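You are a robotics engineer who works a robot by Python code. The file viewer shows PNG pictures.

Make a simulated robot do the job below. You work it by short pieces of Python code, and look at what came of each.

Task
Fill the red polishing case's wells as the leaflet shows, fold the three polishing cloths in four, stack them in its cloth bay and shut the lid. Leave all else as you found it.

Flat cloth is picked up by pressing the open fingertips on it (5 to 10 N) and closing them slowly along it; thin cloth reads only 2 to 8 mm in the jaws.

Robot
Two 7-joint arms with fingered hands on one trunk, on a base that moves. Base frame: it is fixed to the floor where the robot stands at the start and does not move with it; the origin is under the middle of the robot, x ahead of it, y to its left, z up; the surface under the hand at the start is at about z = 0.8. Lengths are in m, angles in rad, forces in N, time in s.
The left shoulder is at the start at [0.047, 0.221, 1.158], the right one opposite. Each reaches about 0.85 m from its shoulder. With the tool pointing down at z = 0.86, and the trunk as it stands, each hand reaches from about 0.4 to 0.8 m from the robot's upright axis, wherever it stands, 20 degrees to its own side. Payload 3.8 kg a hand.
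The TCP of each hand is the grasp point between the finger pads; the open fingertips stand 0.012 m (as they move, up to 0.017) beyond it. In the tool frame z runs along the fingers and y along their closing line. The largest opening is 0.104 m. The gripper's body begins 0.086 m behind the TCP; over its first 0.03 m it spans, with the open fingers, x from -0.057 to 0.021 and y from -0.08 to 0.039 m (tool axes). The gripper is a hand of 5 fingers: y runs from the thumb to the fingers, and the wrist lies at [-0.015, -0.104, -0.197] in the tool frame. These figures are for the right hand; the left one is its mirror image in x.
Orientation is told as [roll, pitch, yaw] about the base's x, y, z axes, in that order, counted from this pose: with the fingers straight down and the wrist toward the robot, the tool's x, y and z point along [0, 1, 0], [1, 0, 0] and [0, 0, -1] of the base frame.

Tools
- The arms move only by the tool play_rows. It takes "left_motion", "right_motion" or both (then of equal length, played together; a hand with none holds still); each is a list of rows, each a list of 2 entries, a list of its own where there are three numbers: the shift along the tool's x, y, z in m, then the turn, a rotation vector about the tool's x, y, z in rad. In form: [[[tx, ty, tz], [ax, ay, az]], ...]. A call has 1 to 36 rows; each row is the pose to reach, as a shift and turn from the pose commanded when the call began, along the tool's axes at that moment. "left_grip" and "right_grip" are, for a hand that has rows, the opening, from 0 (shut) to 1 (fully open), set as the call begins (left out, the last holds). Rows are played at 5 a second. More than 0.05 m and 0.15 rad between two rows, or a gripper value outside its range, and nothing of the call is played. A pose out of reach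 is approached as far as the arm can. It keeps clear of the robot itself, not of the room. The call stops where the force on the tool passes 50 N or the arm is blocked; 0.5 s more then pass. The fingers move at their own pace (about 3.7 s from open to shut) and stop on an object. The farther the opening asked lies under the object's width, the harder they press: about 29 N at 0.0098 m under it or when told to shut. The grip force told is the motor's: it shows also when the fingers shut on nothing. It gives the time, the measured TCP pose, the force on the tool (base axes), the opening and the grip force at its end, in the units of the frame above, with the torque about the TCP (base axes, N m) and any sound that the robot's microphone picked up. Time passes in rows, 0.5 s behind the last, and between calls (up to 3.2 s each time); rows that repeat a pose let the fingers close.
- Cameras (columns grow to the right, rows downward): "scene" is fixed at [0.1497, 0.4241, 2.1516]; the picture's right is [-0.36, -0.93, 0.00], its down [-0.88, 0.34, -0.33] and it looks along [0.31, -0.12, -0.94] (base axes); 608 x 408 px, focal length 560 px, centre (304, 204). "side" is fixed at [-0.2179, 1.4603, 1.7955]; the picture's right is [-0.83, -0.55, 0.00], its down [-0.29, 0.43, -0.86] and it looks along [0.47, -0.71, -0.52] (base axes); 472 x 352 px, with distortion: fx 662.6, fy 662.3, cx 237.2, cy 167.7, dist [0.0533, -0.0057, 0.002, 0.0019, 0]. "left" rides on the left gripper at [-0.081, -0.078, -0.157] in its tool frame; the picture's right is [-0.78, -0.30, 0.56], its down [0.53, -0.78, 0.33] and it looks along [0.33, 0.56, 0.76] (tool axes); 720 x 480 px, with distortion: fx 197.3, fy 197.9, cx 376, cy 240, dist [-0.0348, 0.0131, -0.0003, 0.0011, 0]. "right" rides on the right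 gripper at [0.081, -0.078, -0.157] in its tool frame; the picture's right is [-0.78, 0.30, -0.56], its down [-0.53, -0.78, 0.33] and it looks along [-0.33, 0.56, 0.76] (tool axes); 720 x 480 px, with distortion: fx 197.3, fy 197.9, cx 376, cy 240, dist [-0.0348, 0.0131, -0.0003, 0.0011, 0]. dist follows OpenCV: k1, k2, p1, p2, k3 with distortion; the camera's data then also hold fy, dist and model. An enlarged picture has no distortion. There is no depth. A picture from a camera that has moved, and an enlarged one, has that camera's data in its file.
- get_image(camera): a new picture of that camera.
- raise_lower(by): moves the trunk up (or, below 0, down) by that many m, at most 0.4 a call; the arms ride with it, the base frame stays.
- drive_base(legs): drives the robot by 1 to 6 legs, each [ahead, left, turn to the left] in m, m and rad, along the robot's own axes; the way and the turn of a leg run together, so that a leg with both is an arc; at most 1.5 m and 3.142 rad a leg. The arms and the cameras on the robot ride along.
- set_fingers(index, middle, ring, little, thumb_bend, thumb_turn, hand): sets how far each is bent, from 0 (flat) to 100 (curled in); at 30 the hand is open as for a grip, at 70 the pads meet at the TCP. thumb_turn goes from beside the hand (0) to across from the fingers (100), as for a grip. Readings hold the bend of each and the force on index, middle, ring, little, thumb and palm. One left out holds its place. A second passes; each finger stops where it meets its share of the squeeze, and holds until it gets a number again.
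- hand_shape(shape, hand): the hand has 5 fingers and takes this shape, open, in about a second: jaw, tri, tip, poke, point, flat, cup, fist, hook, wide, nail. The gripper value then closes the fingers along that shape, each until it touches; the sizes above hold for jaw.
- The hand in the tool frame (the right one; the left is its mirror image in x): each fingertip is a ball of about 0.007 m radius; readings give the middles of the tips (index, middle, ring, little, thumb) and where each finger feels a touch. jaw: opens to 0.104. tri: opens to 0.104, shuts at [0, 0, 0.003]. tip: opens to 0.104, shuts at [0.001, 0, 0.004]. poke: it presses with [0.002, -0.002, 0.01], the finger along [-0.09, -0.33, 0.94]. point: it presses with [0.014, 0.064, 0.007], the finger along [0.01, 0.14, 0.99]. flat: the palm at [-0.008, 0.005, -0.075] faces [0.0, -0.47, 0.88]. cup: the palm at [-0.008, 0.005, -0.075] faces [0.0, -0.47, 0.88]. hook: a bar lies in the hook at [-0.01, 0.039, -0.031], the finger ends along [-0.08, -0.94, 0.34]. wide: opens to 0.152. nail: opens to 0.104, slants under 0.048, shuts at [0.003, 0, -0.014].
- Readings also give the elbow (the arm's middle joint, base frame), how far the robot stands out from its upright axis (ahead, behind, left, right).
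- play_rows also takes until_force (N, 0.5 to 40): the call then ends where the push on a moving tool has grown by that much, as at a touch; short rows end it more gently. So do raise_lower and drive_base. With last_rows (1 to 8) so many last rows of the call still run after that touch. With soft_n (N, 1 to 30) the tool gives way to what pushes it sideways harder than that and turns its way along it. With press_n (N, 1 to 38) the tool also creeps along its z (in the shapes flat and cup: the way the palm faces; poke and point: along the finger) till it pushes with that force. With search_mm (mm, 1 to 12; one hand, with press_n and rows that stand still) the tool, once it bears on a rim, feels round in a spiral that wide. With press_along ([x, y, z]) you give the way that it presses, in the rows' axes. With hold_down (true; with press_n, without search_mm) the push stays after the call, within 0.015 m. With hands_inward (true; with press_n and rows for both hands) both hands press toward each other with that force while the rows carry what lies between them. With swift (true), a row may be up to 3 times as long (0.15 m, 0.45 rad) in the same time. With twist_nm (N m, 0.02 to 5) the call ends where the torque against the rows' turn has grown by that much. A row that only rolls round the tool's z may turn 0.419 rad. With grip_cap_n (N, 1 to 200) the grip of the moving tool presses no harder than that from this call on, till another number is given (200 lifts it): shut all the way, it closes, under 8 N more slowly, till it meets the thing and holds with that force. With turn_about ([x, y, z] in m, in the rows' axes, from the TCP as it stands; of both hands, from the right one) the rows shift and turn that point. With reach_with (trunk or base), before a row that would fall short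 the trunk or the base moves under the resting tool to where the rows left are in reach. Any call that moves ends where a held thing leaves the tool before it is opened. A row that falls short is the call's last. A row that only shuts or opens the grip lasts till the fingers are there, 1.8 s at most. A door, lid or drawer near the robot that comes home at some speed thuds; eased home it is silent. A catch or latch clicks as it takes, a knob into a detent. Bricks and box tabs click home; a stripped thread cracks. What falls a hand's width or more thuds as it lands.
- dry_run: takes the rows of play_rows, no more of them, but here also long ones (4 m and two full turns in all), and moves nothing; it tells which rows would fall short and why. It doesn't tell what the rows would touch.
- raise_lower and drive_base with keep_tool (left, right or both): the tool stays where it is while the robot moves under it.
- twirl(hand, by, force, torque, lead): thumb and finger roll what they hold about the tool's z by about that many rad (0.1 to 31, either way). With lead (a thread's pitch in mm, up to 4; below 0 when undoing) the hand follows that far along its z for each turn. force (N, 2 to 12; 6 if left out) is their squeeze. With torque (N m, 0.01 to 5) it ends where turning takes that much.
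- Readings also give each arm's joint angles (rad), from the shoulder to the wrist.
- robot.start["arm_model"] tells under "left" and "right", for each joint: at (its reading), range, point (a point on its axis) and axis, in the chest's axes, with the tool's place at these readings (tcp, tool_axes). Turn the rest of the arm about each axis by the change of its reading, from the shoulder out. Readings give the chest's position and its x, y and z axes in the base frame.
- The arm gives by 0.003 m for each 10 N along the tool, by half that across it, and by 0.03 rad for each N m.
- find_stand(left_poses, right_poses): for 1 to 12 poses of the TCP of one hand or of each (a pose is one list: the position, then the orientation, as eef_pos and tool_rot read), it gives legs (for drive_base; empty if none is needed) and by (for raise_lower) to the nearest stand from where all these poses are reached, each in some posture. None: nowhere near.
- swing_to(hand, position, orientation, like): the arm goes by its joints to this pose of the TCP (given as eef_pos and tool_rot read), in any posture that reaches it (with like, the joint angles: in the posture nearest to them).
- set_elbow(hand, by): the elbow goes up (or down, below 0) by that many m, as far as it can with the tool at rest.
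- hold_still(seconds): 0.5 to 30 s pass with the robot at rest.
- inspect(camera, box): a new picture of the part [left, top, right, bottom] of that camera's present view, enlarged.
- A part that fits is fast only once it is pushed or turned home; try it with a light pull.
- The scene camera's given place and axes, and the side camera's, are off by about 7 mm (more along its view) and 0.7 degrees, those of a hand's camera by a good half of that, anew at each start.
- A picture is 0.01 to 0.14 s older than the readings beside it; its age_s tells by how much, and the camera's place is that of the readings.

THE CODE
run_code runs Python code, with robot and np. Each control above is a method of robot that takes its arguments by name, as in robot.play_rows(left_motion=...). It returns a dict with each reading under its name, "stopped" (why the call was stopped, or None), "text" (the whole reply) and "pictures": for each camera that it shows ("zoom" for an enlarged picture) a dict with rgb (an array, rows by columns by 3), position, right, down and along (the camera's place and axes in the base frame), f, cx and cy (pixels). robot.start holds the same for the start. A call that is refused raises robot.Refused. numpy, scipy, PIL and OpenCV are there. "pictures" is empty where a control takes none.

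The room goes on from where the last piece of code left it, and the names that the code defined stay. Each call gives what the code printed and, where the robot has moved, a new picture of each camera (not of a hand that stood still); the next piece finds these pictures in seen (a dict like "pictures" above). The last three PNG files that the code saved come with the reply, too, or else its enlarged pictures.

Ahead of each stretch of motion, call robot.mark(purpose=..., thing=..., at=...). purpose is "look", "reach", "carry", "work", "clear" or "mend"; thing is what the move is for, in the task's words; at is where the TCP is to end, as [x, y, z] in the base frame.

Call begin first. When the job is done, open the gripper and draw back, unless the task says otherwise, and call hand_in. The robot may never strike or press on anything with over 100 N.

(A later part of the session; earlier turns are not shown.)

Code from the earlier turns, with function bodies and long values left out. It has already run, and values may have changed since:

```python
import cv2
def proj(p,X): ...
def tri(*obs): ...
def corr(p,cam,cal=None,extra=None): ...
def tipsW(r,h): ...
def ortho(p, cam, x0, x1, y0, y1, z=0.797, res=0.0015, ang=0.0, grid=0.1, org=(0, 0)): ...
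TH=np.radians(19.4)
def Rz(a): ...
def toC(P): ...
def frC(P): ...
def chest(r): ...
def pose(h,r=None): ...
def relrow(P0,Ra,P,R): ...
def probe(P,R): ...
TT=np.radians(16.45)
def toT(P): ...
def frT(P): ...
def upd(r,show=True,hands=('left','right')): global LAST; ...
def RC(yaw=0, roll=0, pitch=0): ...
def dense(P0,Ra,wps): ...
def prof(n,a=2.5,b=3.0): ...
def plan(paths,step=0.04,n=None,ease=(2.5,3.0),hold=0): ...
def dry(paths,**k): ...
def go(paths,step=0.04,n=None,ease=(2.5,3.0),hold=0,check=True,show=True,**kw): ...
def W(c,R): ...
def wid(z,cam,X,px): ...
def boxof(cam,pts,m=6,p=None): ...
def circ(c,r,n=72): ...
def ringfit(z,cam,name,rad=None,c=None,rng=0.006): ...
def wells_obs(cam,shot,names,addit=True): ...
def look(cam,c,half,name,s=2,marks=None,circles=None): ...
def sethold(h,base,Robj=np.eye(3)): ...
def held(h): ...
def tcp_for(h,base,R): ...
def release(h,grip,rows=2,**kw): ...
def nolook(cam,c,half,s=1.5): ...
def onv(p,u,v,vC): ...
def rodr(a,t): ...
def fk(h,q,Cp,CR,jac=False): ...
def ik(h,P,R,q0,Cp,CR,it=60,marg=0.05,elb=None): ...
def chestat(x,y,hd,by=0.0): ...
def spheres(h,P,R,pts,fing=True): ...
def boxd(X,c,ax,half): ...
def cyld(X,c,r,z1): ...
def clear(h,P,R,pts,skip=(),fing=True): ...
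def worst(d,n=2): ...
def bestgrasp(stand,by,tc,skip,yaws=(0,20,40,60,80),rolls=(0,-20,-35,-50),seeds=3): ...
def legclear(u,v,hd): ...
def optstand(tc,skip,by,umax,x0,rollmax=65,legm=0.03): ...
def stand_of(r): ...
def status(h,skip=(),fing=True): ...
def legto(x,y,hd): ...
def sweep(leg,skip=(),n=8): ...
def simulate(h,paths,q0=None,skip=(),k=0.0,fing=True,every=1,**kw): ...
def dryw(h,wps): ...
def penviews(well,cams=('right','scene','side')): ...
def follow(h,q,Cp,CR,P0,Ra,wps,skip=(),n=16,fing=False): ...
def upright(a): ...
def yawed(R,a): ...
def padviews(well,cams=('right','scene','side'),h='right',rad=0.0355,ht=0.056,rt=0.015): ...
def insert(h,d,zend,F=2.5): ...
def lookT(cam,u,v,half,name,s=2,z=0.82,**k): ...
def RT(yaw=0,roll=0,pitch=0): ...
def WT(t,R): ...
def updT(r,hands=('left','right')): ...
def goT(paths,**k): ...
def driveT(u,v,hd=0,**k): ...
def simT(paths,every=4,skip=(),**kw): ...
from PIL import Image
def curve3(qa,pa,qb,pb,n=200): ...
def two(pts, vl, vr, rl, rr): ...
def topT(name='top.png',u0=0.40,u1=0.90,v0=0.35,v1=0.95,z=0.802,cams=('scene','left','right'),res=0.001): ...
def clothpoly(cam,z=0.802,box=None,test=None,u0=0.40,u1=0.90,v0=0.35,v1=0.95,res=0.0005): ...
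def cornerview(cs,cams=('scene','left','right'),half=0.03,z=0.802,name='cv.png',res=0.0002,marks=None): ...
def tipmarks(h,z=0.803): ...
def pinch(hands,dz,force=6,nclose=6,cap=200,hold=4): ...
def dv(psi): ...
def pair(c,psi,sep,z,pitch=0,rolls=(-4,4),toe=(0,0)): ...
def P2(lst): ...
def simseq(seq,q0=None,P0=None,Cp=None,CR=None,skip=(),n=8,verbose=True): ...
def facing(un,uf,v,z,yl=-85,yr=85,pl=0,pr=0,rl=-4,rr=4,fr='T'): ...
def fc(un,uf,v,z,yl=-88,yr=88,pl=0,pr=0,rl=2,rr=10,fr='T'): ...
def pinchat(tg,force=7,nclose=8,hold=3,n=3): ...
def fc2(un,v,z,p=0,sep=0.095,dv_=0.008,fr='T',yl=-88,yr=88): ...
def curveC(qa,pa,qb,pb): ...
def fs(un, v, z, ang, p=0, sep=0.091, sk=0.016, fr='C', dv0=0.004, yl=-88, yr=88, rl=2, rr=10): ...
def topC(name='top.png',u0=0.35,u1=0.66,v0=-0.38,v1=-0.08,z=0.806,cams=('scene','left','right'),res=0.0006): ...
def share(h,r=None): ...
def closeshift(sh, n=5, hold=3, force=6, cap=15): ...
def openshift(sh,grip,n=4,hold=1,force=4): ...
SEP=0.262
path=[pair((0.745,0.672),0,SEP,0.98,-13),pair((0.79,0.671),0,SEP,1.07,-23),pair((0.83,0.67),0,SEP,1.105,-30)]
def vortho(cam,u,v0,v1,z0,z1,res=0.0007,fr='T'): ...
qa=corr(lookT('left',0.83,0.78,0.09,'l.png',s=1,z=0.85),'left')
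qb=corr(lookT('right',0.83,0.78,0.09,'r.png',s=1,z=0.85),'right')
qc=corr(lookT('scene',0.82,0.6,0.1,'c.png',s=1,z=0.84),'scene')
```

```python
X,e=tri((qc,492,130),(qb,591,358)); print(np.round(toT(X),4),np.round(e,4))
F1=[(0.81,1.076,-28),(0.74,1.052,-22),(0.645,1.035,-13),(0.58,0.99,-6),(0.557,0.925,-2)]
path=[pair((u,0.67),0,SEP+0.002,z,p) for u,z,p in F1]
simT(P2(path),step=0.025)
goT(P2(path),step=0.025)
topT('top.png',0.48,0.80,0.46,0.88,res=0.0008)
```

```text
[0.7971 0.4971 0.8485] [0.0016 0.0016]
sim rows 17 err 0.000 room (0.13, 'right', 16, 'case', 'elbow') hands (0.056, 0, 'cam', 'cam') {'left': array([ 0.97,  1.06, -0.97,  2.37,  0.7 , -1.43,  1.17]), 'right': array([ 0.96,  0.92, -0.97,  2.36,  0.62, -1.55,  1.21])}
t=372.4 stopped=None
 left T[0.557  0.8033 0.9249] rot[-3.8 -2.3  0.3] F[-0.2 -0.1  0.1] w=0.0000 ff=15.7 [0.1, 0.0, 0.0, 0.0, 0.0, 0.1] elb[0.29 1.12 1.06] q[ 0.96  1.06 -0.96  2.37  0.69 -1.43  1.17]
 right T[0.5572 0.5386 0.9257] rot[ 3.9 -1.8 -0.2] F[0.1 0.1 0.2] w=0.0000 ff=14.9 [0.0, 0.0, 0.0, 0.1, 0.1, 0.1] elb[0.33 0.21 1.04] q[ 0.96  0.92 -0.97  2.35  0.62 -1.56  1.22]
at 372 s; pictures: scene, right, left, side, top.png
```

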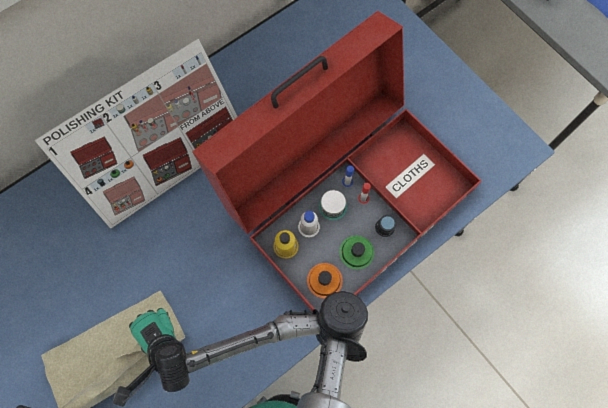

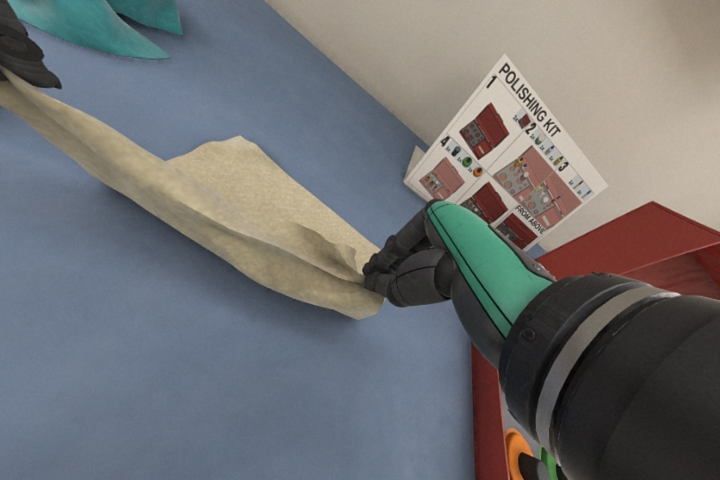

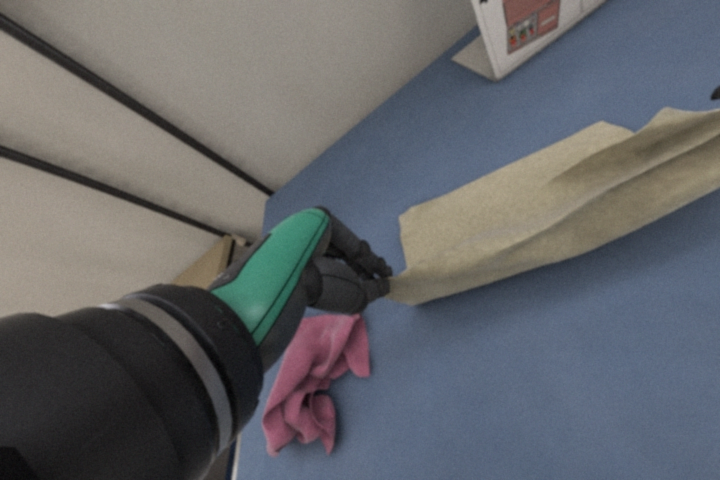

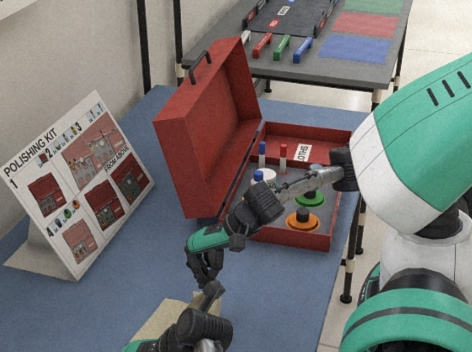

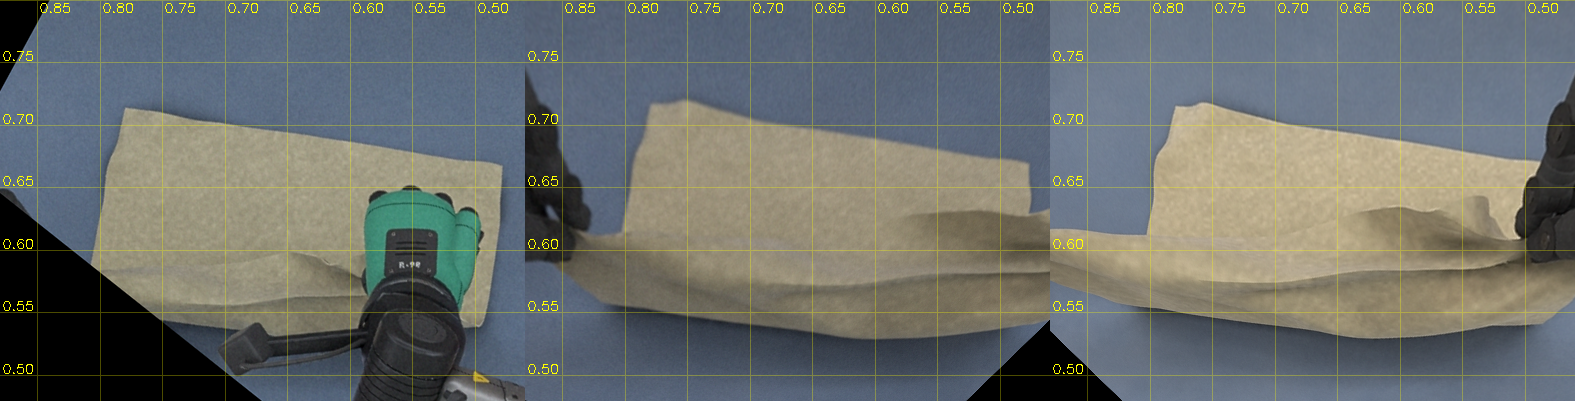

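```python
qa=corr(lookT('left',0.57,0.55,0.06,'l.png',s=1,z=0.91),'left'); qb=corr(lookT('right',0.57,0.56,0.06,'r.png',s=1,z=0.91),'right')
qa2=corr(lookT('left',0.57,0.79,0.06,'l2.png',s=1,z=0.91),'left'); qb2=corr(lookT('right',0.57,0.79,0.06,'r2.png',s=1,z=0.91),'right')
qs=corr(lookT('side',0.57,0.55,0.07,'s.png',s=1.5,z=0.91),'side')
def mosaic(names,out,cols=2):
    ims=[np.array(Image.open(n).convert('RGB')) for n in names]; H=max(i.shape[0] for i in ims); Wd=max(i.shape[1] for i in ims)
    rows=-(-len(ims)//cols); M=np.zeros((H*rows,Wd*cols,3),np.uint8)
    for k,i in enumerate(ims): M[(k//cols)*H:(k//cols)*H+i.shape[0],(k%cols)*Wd:(k%cols)*Wd+i.shape[1]]=i
    Image.fromarray(M).save(out)
mosaic(['l.png','r.png','l2.png','r2.png'],'m.png')
```

```text
at 372 s; pictures: r2.png, s.png, m.png
```

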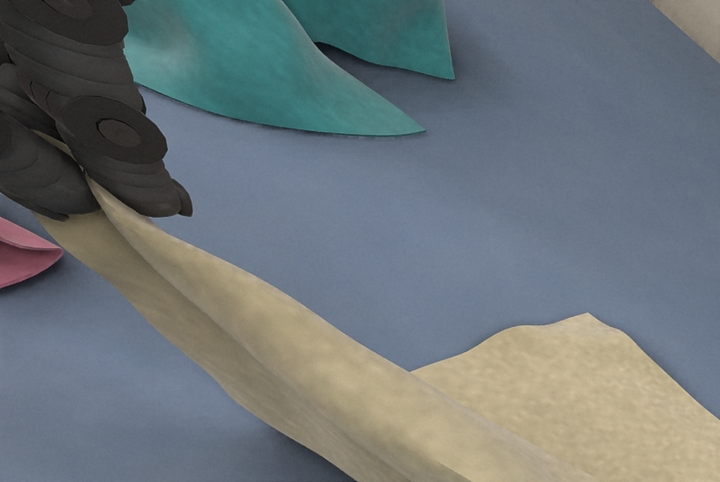

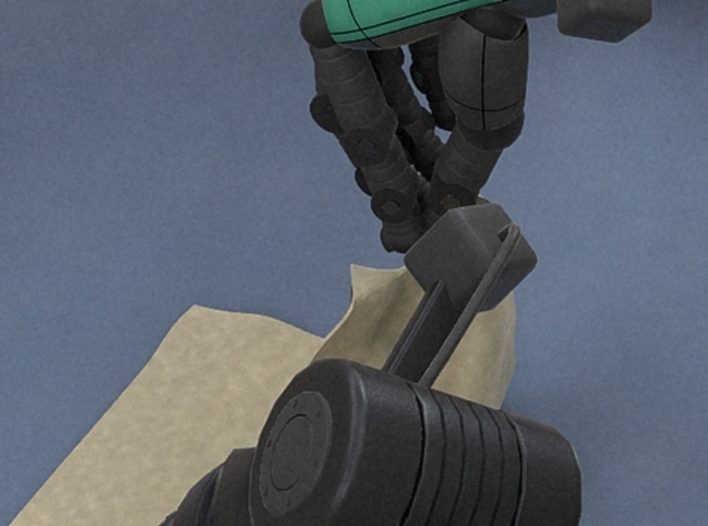

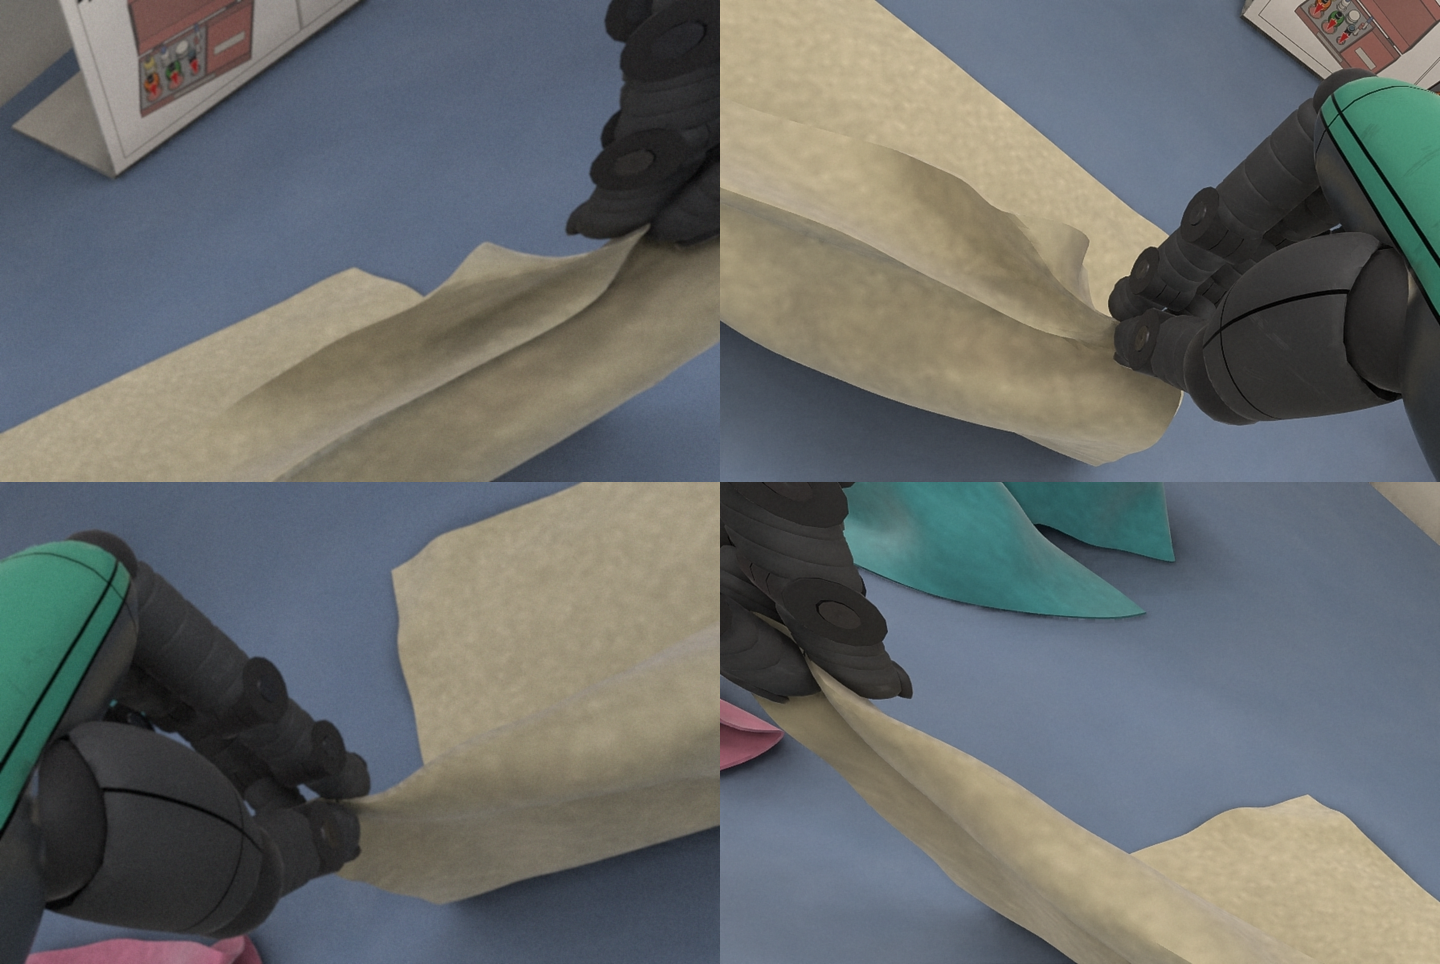

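```python
robot.mark(purpose='work',thing='beige polishing cloth, first fold',at=frT([0.681,0.783,0.82]).tolist())
Lp=[WT([0.592,0.799,0.915],RT(-3,-4,-1)),WT([0.630,0.792,0.893],RT(-6,-4,0)),WT([0.667,0.785,0.858],RT(-8,-4,0)),WT([0.680,0.782,0.832],RT(-9,-4,0))]
Rp=[WT([0.575,0.535,0.908],RT(-3,4,-1)),WT([0.600,0.530,0.884],RT(-6,4,0)),WT([0.623,0.525,0.853],RT(-8,4,0)),WT([0.631,0.523,0.832],RT(-9,4,0))]
print([round(float(np.linalg.norm(a[0]-b[0])),3) for a,b in zip(Lp,Rp)])
goT({'left':Lp,'right':Rp},step=0.022)
topT('top.png',0.48,0.78,0.45,0.85,res=0.0007)
lookT('left',0.69,0.78,0.05,'l.png',s=1,z=0.81); lookT('right',0.645,0.51,0.05,'r.png',s=1,z=0.81)
lookT('right',0.69,0.78,0.05,'r2.png',s=1,z=0.81); lookT('left',0.645,0.51,0.05,'l2.png',s=1,z=0.81)
mosaic(['l.png','r.png','r2.png','l2.png'],'m.png'); Image.open('top.png').save('top.png')
```

```text
[0.265, 0.264, 0.264, 0.264]
t=375.2 stopped=None
 left T[0.6796 0.7814 0.8317] rot[-4.1  0.3 -9.2] F[-0.3 -0.   0.3] w=0.0000 ff=14.7 [0.0, 0.0, 0.0, 0.1, 0.0, 0.0] elb[0.34 1.05 1.02] q[ 1.01  0.75 -1.08  1.75  0.71 -1.11  0.79]
 right T[0.6307 0.5227 0.8317] rot[ 4.1  0.1 -8.8] F[-0.2  0.2  0.4] w=0.0000 ff=15.4 [0.0, 0.0, 0.0, 0.0, 0.0, 0.1] elb[0.33 0.24 1.01] q[ 0.91  0.8  -1.07  1.99  0.47 -1.38  1.24]
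at 376 s; pictures: scene, right, left, side, l2.png, m.png, top.png
```

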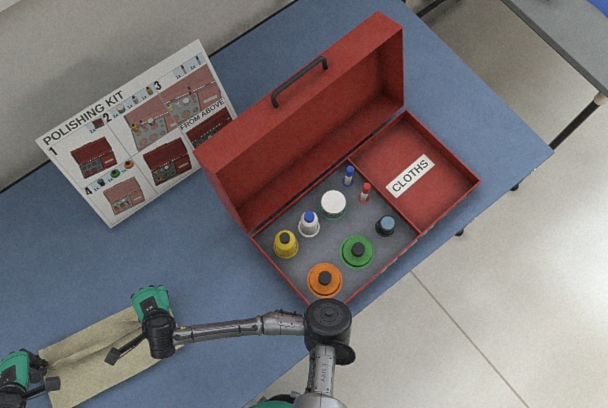

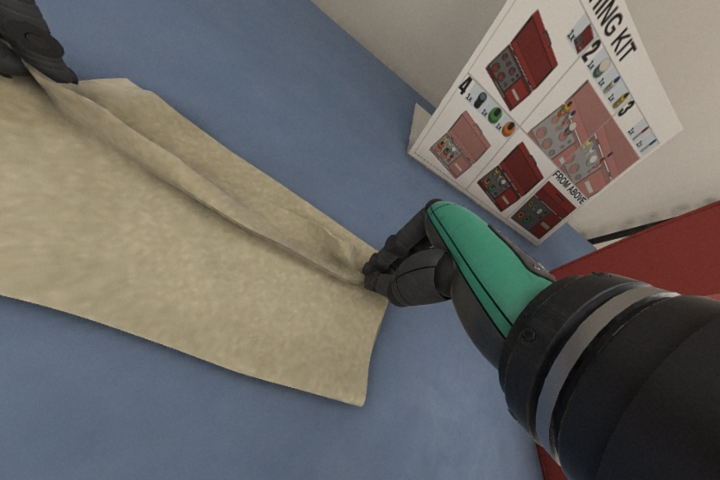

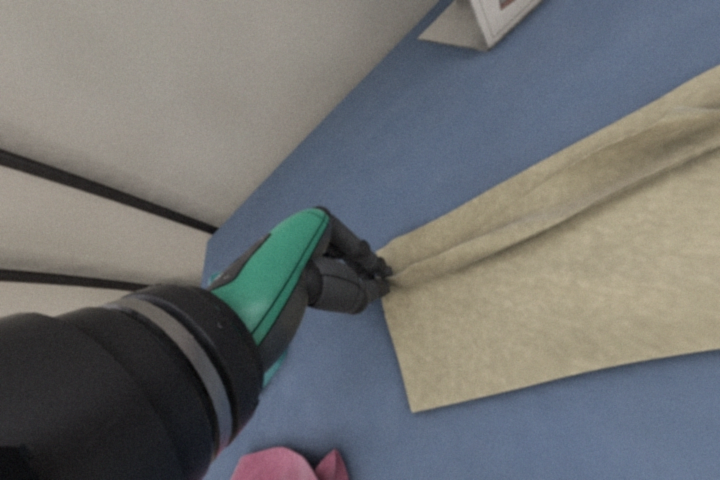

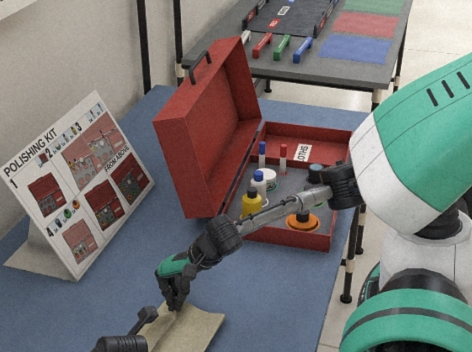

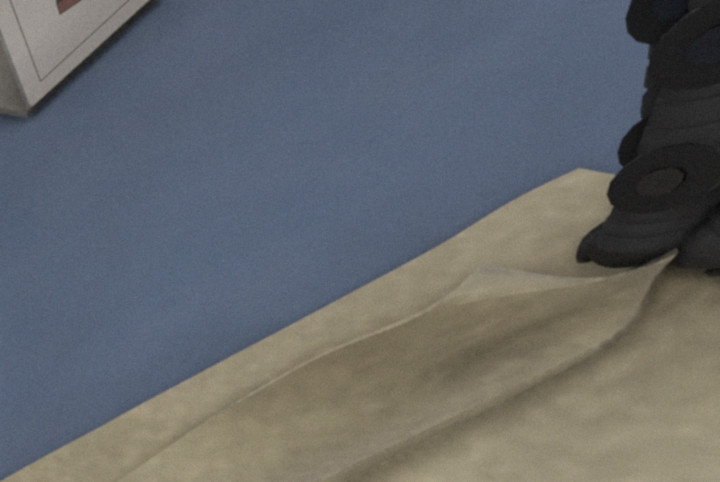

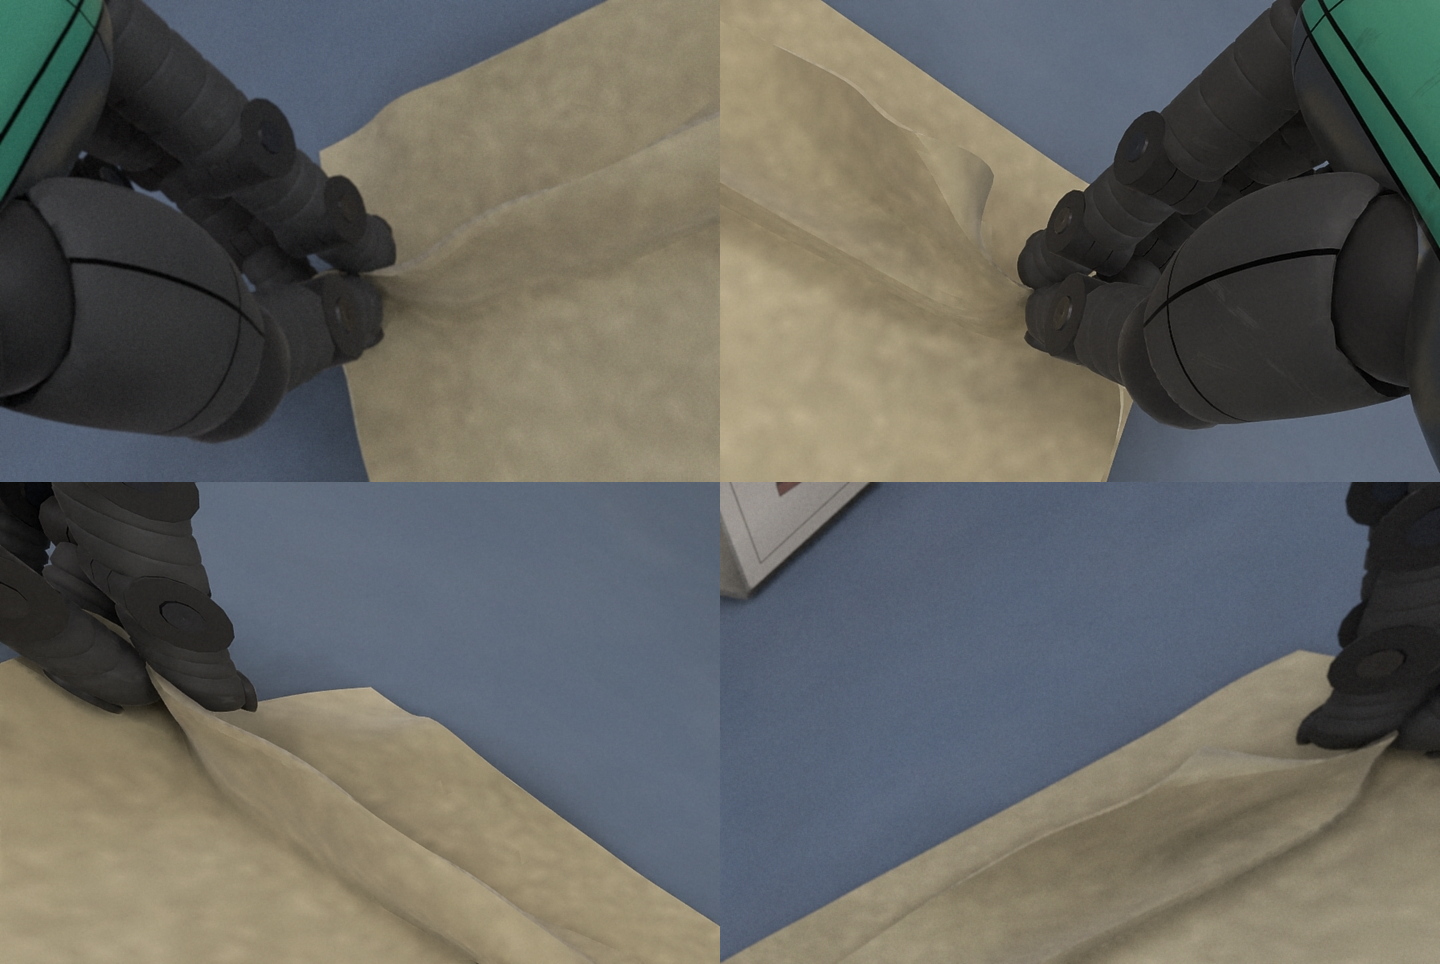

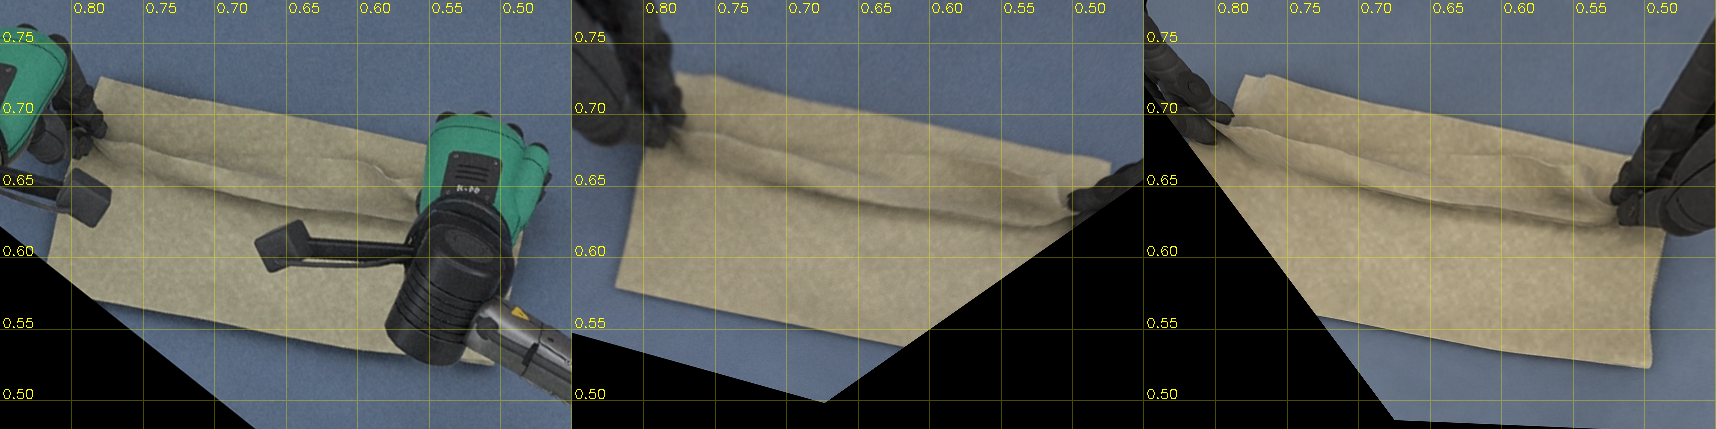

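```python
qa=corr(lookT('left',0.645,0.54,0.04,'l.png',s=1,z=0.82),'left'); qb=corr(lookT('right',0.645,0.55,0.04,'r.png',s=1,z=0.82),'right')
qc=corr(lookT('scene',0.685,0.75,0.05,'c.png',s=1.18,z=0.815),'scene'); qc2=corr(lookT('scene',0.65,0.6,0.05,'c2.png',s=1.18,z=0.815),'scene')
mosaic(['l.png','r.png','c.png','c2.png'],'m.png')
qa2=corr(lookT('left',0.68,0.73,0.06,'l2.png',s=1,z=0.815),'left'); qb2=corr(lookT('right',0.68,0.73,0.06,'r2.png',s=1,z=0.815),'right')
mosaic(['l2.png','r2.png'],'m2.png'); Image.open('m.png').save('m.png')
```

```text
at 376 s; pictures: r2.png, m2.png, m.png
```

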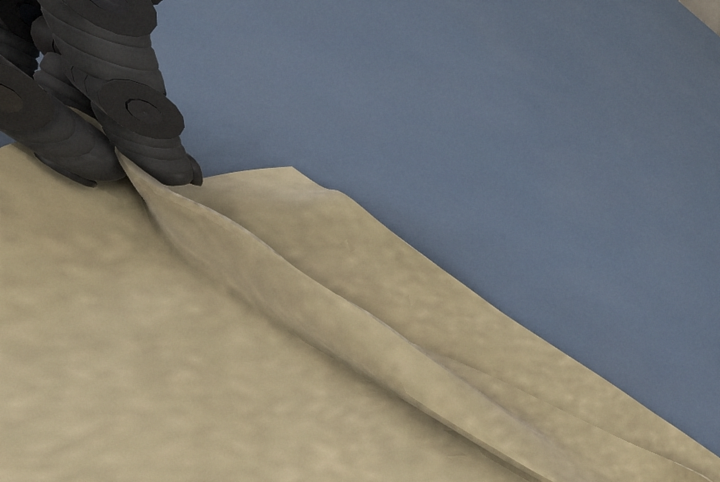

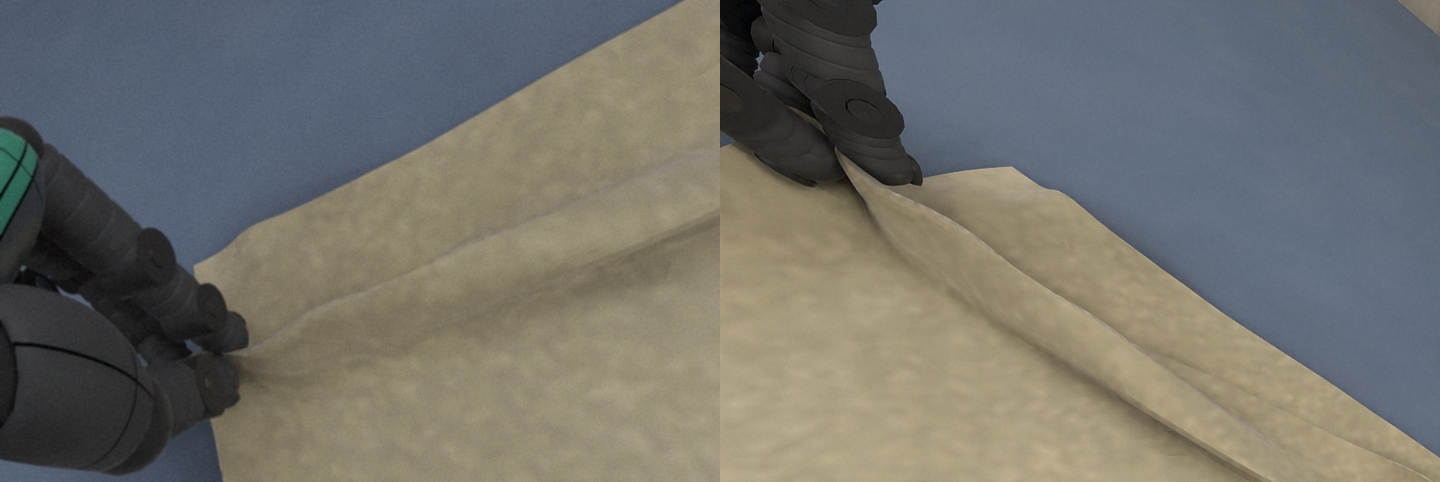

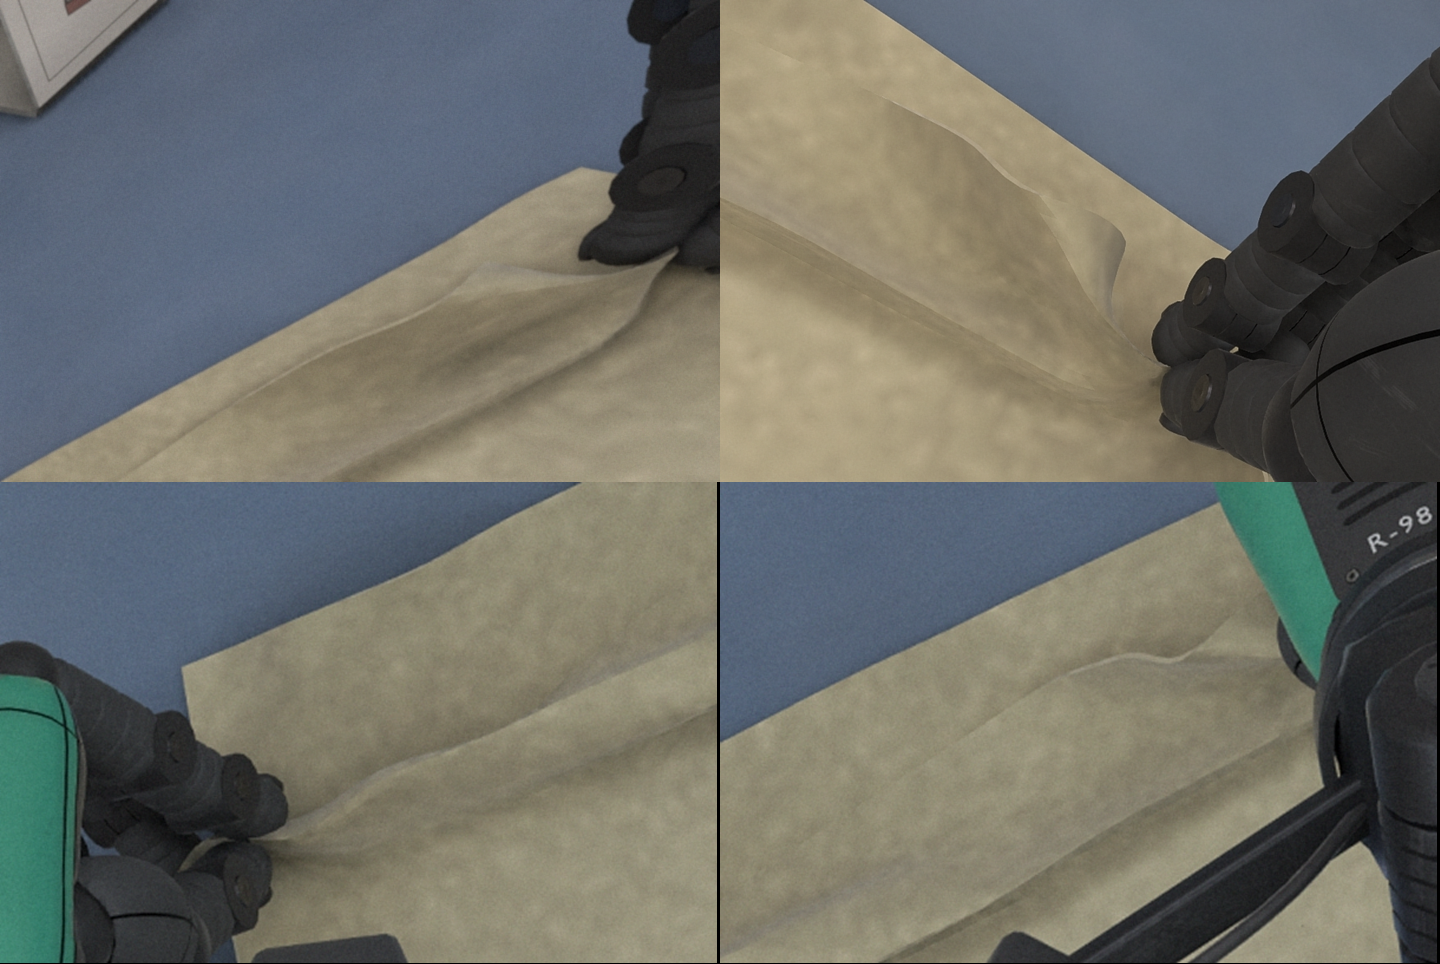

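```python
rows,_=plan({'left':[WT([0.685,0.781,0.8175],RT(-9,-4,0))],'right':[WT([0.631,0.523,0.8175],RT(-9,4,0))]},n=3,hold=2,ease=(1.0,2.0))
updT(robot.play_rows(**rows,press_n=3.5))
robot.mark(purpose='clear',thing='beige polishing cloth',at=frT([0.70,0.778,0.818]).tolist())
openshift({'left':0.018,'right':0.018},0.36,force=3.5)
topT('top.png',0.48,0.78,0.45,0.85,res=0.0007)
lookT('left',0.69,0.78,0.05,'l.png',s=1,z=0.81); lookT('right',0.645,0.51,0.05,'r.png',s=1,z=0.81)
lookT('right',0.69,0.78,0.05,'r2.png',s=1,z=0.81); lookT('left',0.645,0.51,0.05,'l2.png',s=1,z=0.81)
mosaic(['l.png','r.png','r2.png','l2.png'],'m.png'); Image.open('top.png').save('top.png')
```

```text
t=377.5 stopped=None
 left T[0.6842 0.78   0.8171] rot[-4.  -0.4 -9.2] F[-1.1 -0.5  3.3] w=0.0000 ff=15.1 [0.1, 0.0, 0.0, 0.1, 0.1, 0.0] elb[0.34 1.05 1.01] q[ 0.99  0.74 -1.09  1.72  0.68 -1.07  0.79]
 right T[0.6307 0.5231 0.8157] rot[ 3.9 -0.4 -9.2] F[0.3 0.3 1.4] w=0.0000 ff=14.7 [0.1, 0.0, 0.0, 0.0, 0.0, 0.0] elb[0.33 0.24 1.  ] q[ 0.88  0.79 -1.08  1.97  0.42 -1.36  1.26]
  * left_mean force: [-0.96, -0.75, 3.72]
  * right_mean force: [0.12, 0.32, 0.82]
t=379.0 stopped=None
 left T[0.7024 0.7777 0.8168] rot[-3.9 -0.2 -9.2] F[-1.   0.2  2.7] w=0.0412 ff=0.1 [0.0, 0.1, 0.0, 0.0, 0.0, 0.0] elb[0.35 1.04 1.01] q[ 1.02  0.69 -1.09  1.64  0.69 -1.06  0.75]
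 right T[0.6484 0.5204 0.8148] rot[ 3.9 -0.4 -9.2] F[-0.2 -0.   0.1] w=0.0350 ff=4.3 [0.0, 0.0, 0.0, 0.0, 0.0, 0.0] elb[0.34 0.25 1.  ] q[ 0.9   0.76 -1.07  1.9   0.44 -1.33  1.23]
at 380 s; pictures: scene, right, left, side, l2.png, m.png, top.png
```

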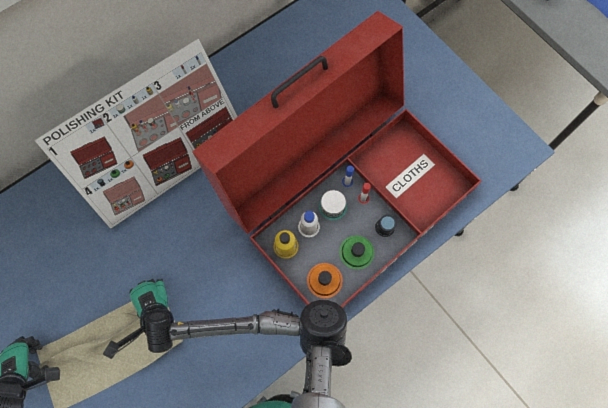

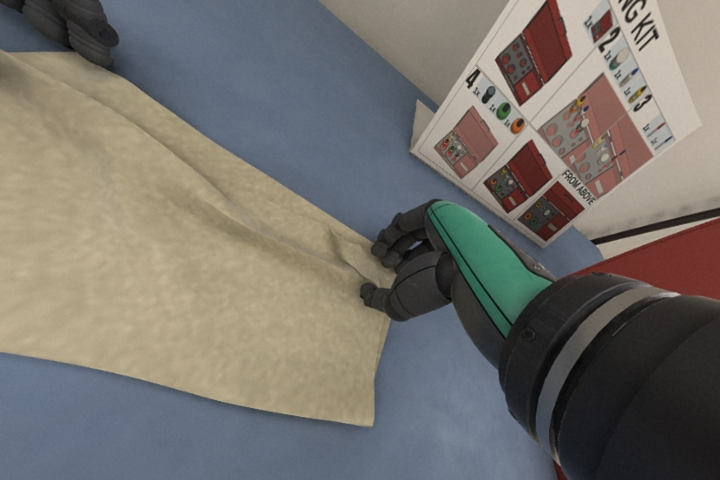

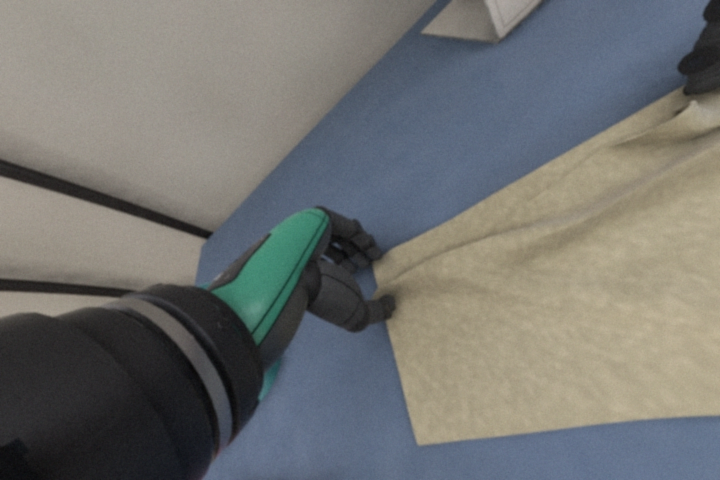

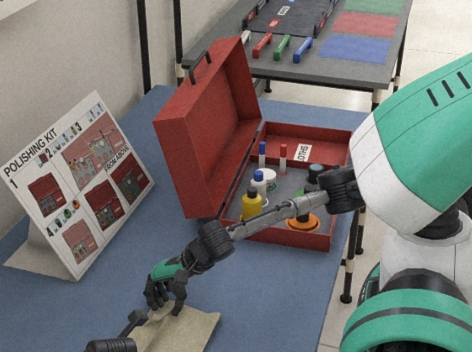

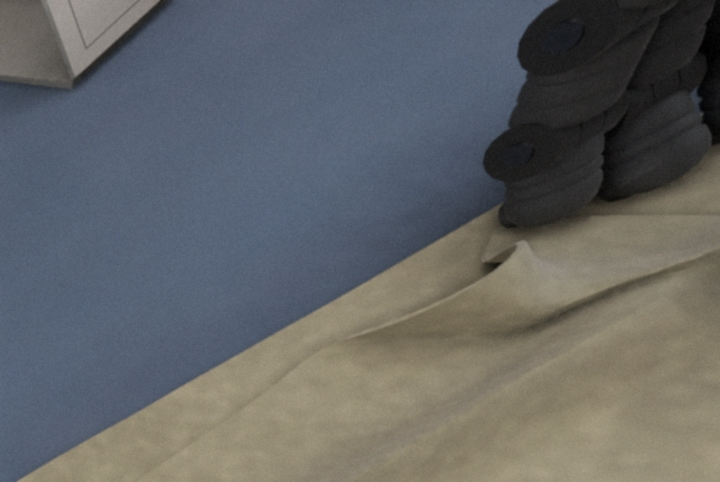

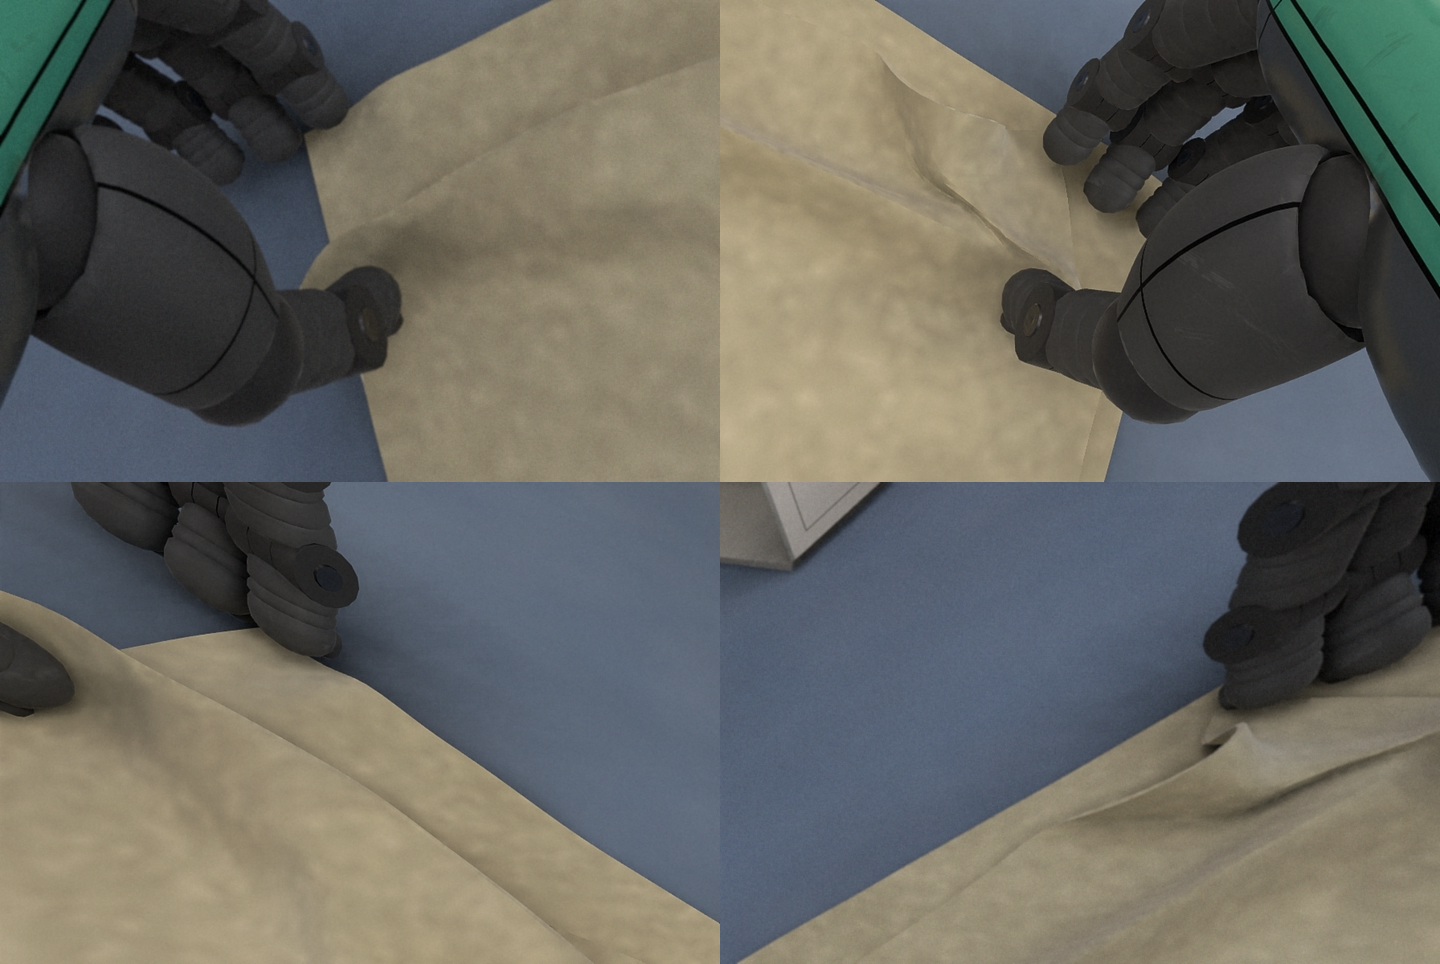

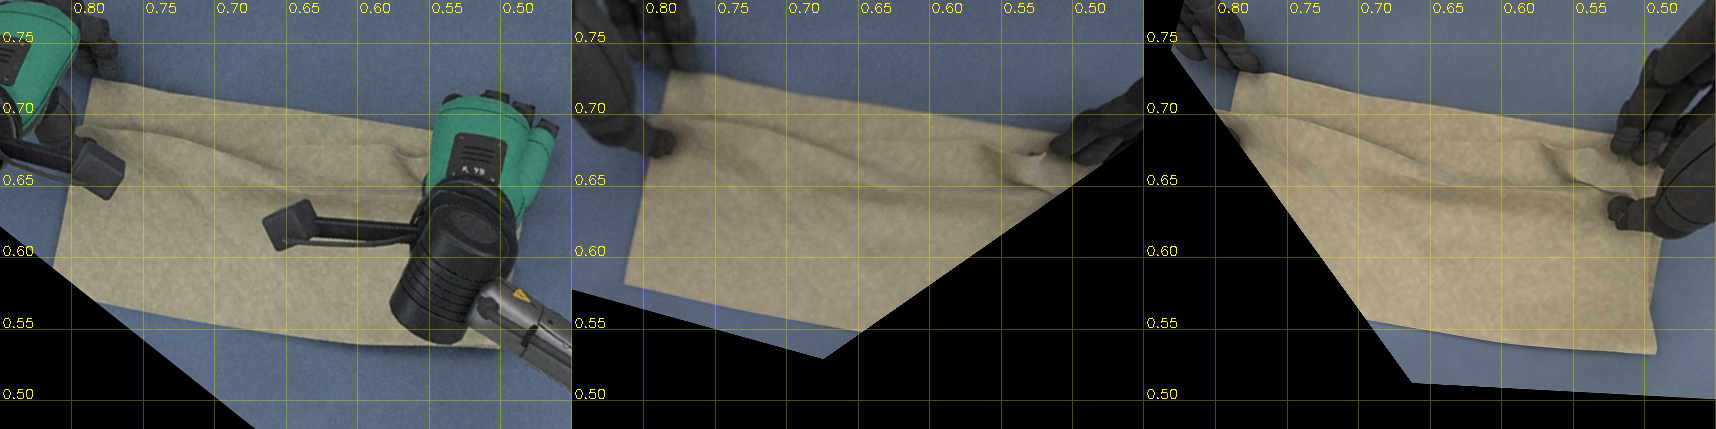

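```python
cornerview([(0.66,0.51),(0.55,0.51)],half=0.05,res=0.00025)
def eg(E,psi,a,b,z,yaw,roll=0,pitch=0):
    # pose in the strip's end frame: a along the end hem from the fold, b inward along the strip
    d,l=dv(psi); p=np.array(E)+a*d+b*l; return WT([p[0],p[1],z],RT(psi+yaw,roll,pitch))
E=(0.532,0.492); PS=-9
for rr in (2,5,8):
  for yl,yr in ((-88,88),(-82,88)):
    Lf=eg(E,PS,0.018,0.036,0.845,yl,2); Rf=eg(E,PS,0.122,0.040,0.845,yr,rr)
    Lp=[WT([0.70,0.775,0.845],RT(-11,-4,0)),WT([0.62,0.68,0.87],RT(-55,0,0)),Lf]
    Rp=[WT([0.648,0.52,0.845],RT(-5,4,0)),WT([0.655,0.505,0.86],RT(45,5,0)),Rf]
    print(rr,yl,yr); simT({'left':Lp,'right':Rp})
```

```text
2 -88 88
sim rows 16 err 0.000 room (0.071, 'right', 0, 'table', 'hand') hands (0.024, 12, 'fing', 'fing') {'left': array([ 1.18,  0.23, -1.27,  1.5 ,  1.38, -1.12, -0.62]), 'right': array([ 1.11,  0.75, -1.03,  1.43,  1.64, -1.2 , -0.89])}
2 -82 88
sim rows 16 err 0.000 room (0.071, 'right', 0, 'table', 'hand') hands (0.021, 12, 'fing', 'fing') {'left': array([ 1.17,  0.25, -1.28,  1.55,  1.3 , -1.09, -0.47]), 'right': array([ 1.11,  0.75, -1.03,  1.43,  1.64, -1.2 , -0.89])}
5 -88 88
sim rows 16 err 0.000 room (0.071, 'right', 0, 'table', 'hand') hands (0.026, 12, 'fing', 'fing') {'left': array([ 1.18,  0.23, -1.27,  1.5 ,  1.38, -1.12, -0.62]), 'right': array([ 1.12,  0.72, -1.02,  1.37,  1.67, -1.25, -0.89])}
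5 -82 88
sim rows 16 err 0.000 room (0.071, 'right', 0, 'table', 'hand') hands (0.023, 12, 'fing', 'fing') {'left': array([ 1.17,  0.25, -1.28,  1.55,  1.3 , -1.09, -0.47]), 'right': array([ 1.12,  0.72, -1.02,  1.37,  1.67, -1.25, -0.89])}
8 -88 88
sim rows 16 err 0.000 room (0.071, 'right', 0, 'table', 'hand') hands (0.027, 12, 'fing', 'fing') {'left': array([ 1.18,  0.23, -1.27,  1.5 ,  1.38, -1.12, -0.62]), 'right': array([ 1.13,  0.69, -1.02,  1.31,  1.7 , -1.29, -0.9 ])}
8 -82 88
sim rows 16 err 0.000 room (0.071, 'right', 0, 'table', 'hand') hands (0.024, 12, 'fing', 'fing') {'left': array([ 1.17,  0.25, -1.28,  1.55,  1.3 , -1.09, -0.47]), 'right': array([ 1.13,  0.69, -1.02,  1.31,  1.7 , -1.29, -0.9 ])}
at 380 s; pictures: cv.png
```

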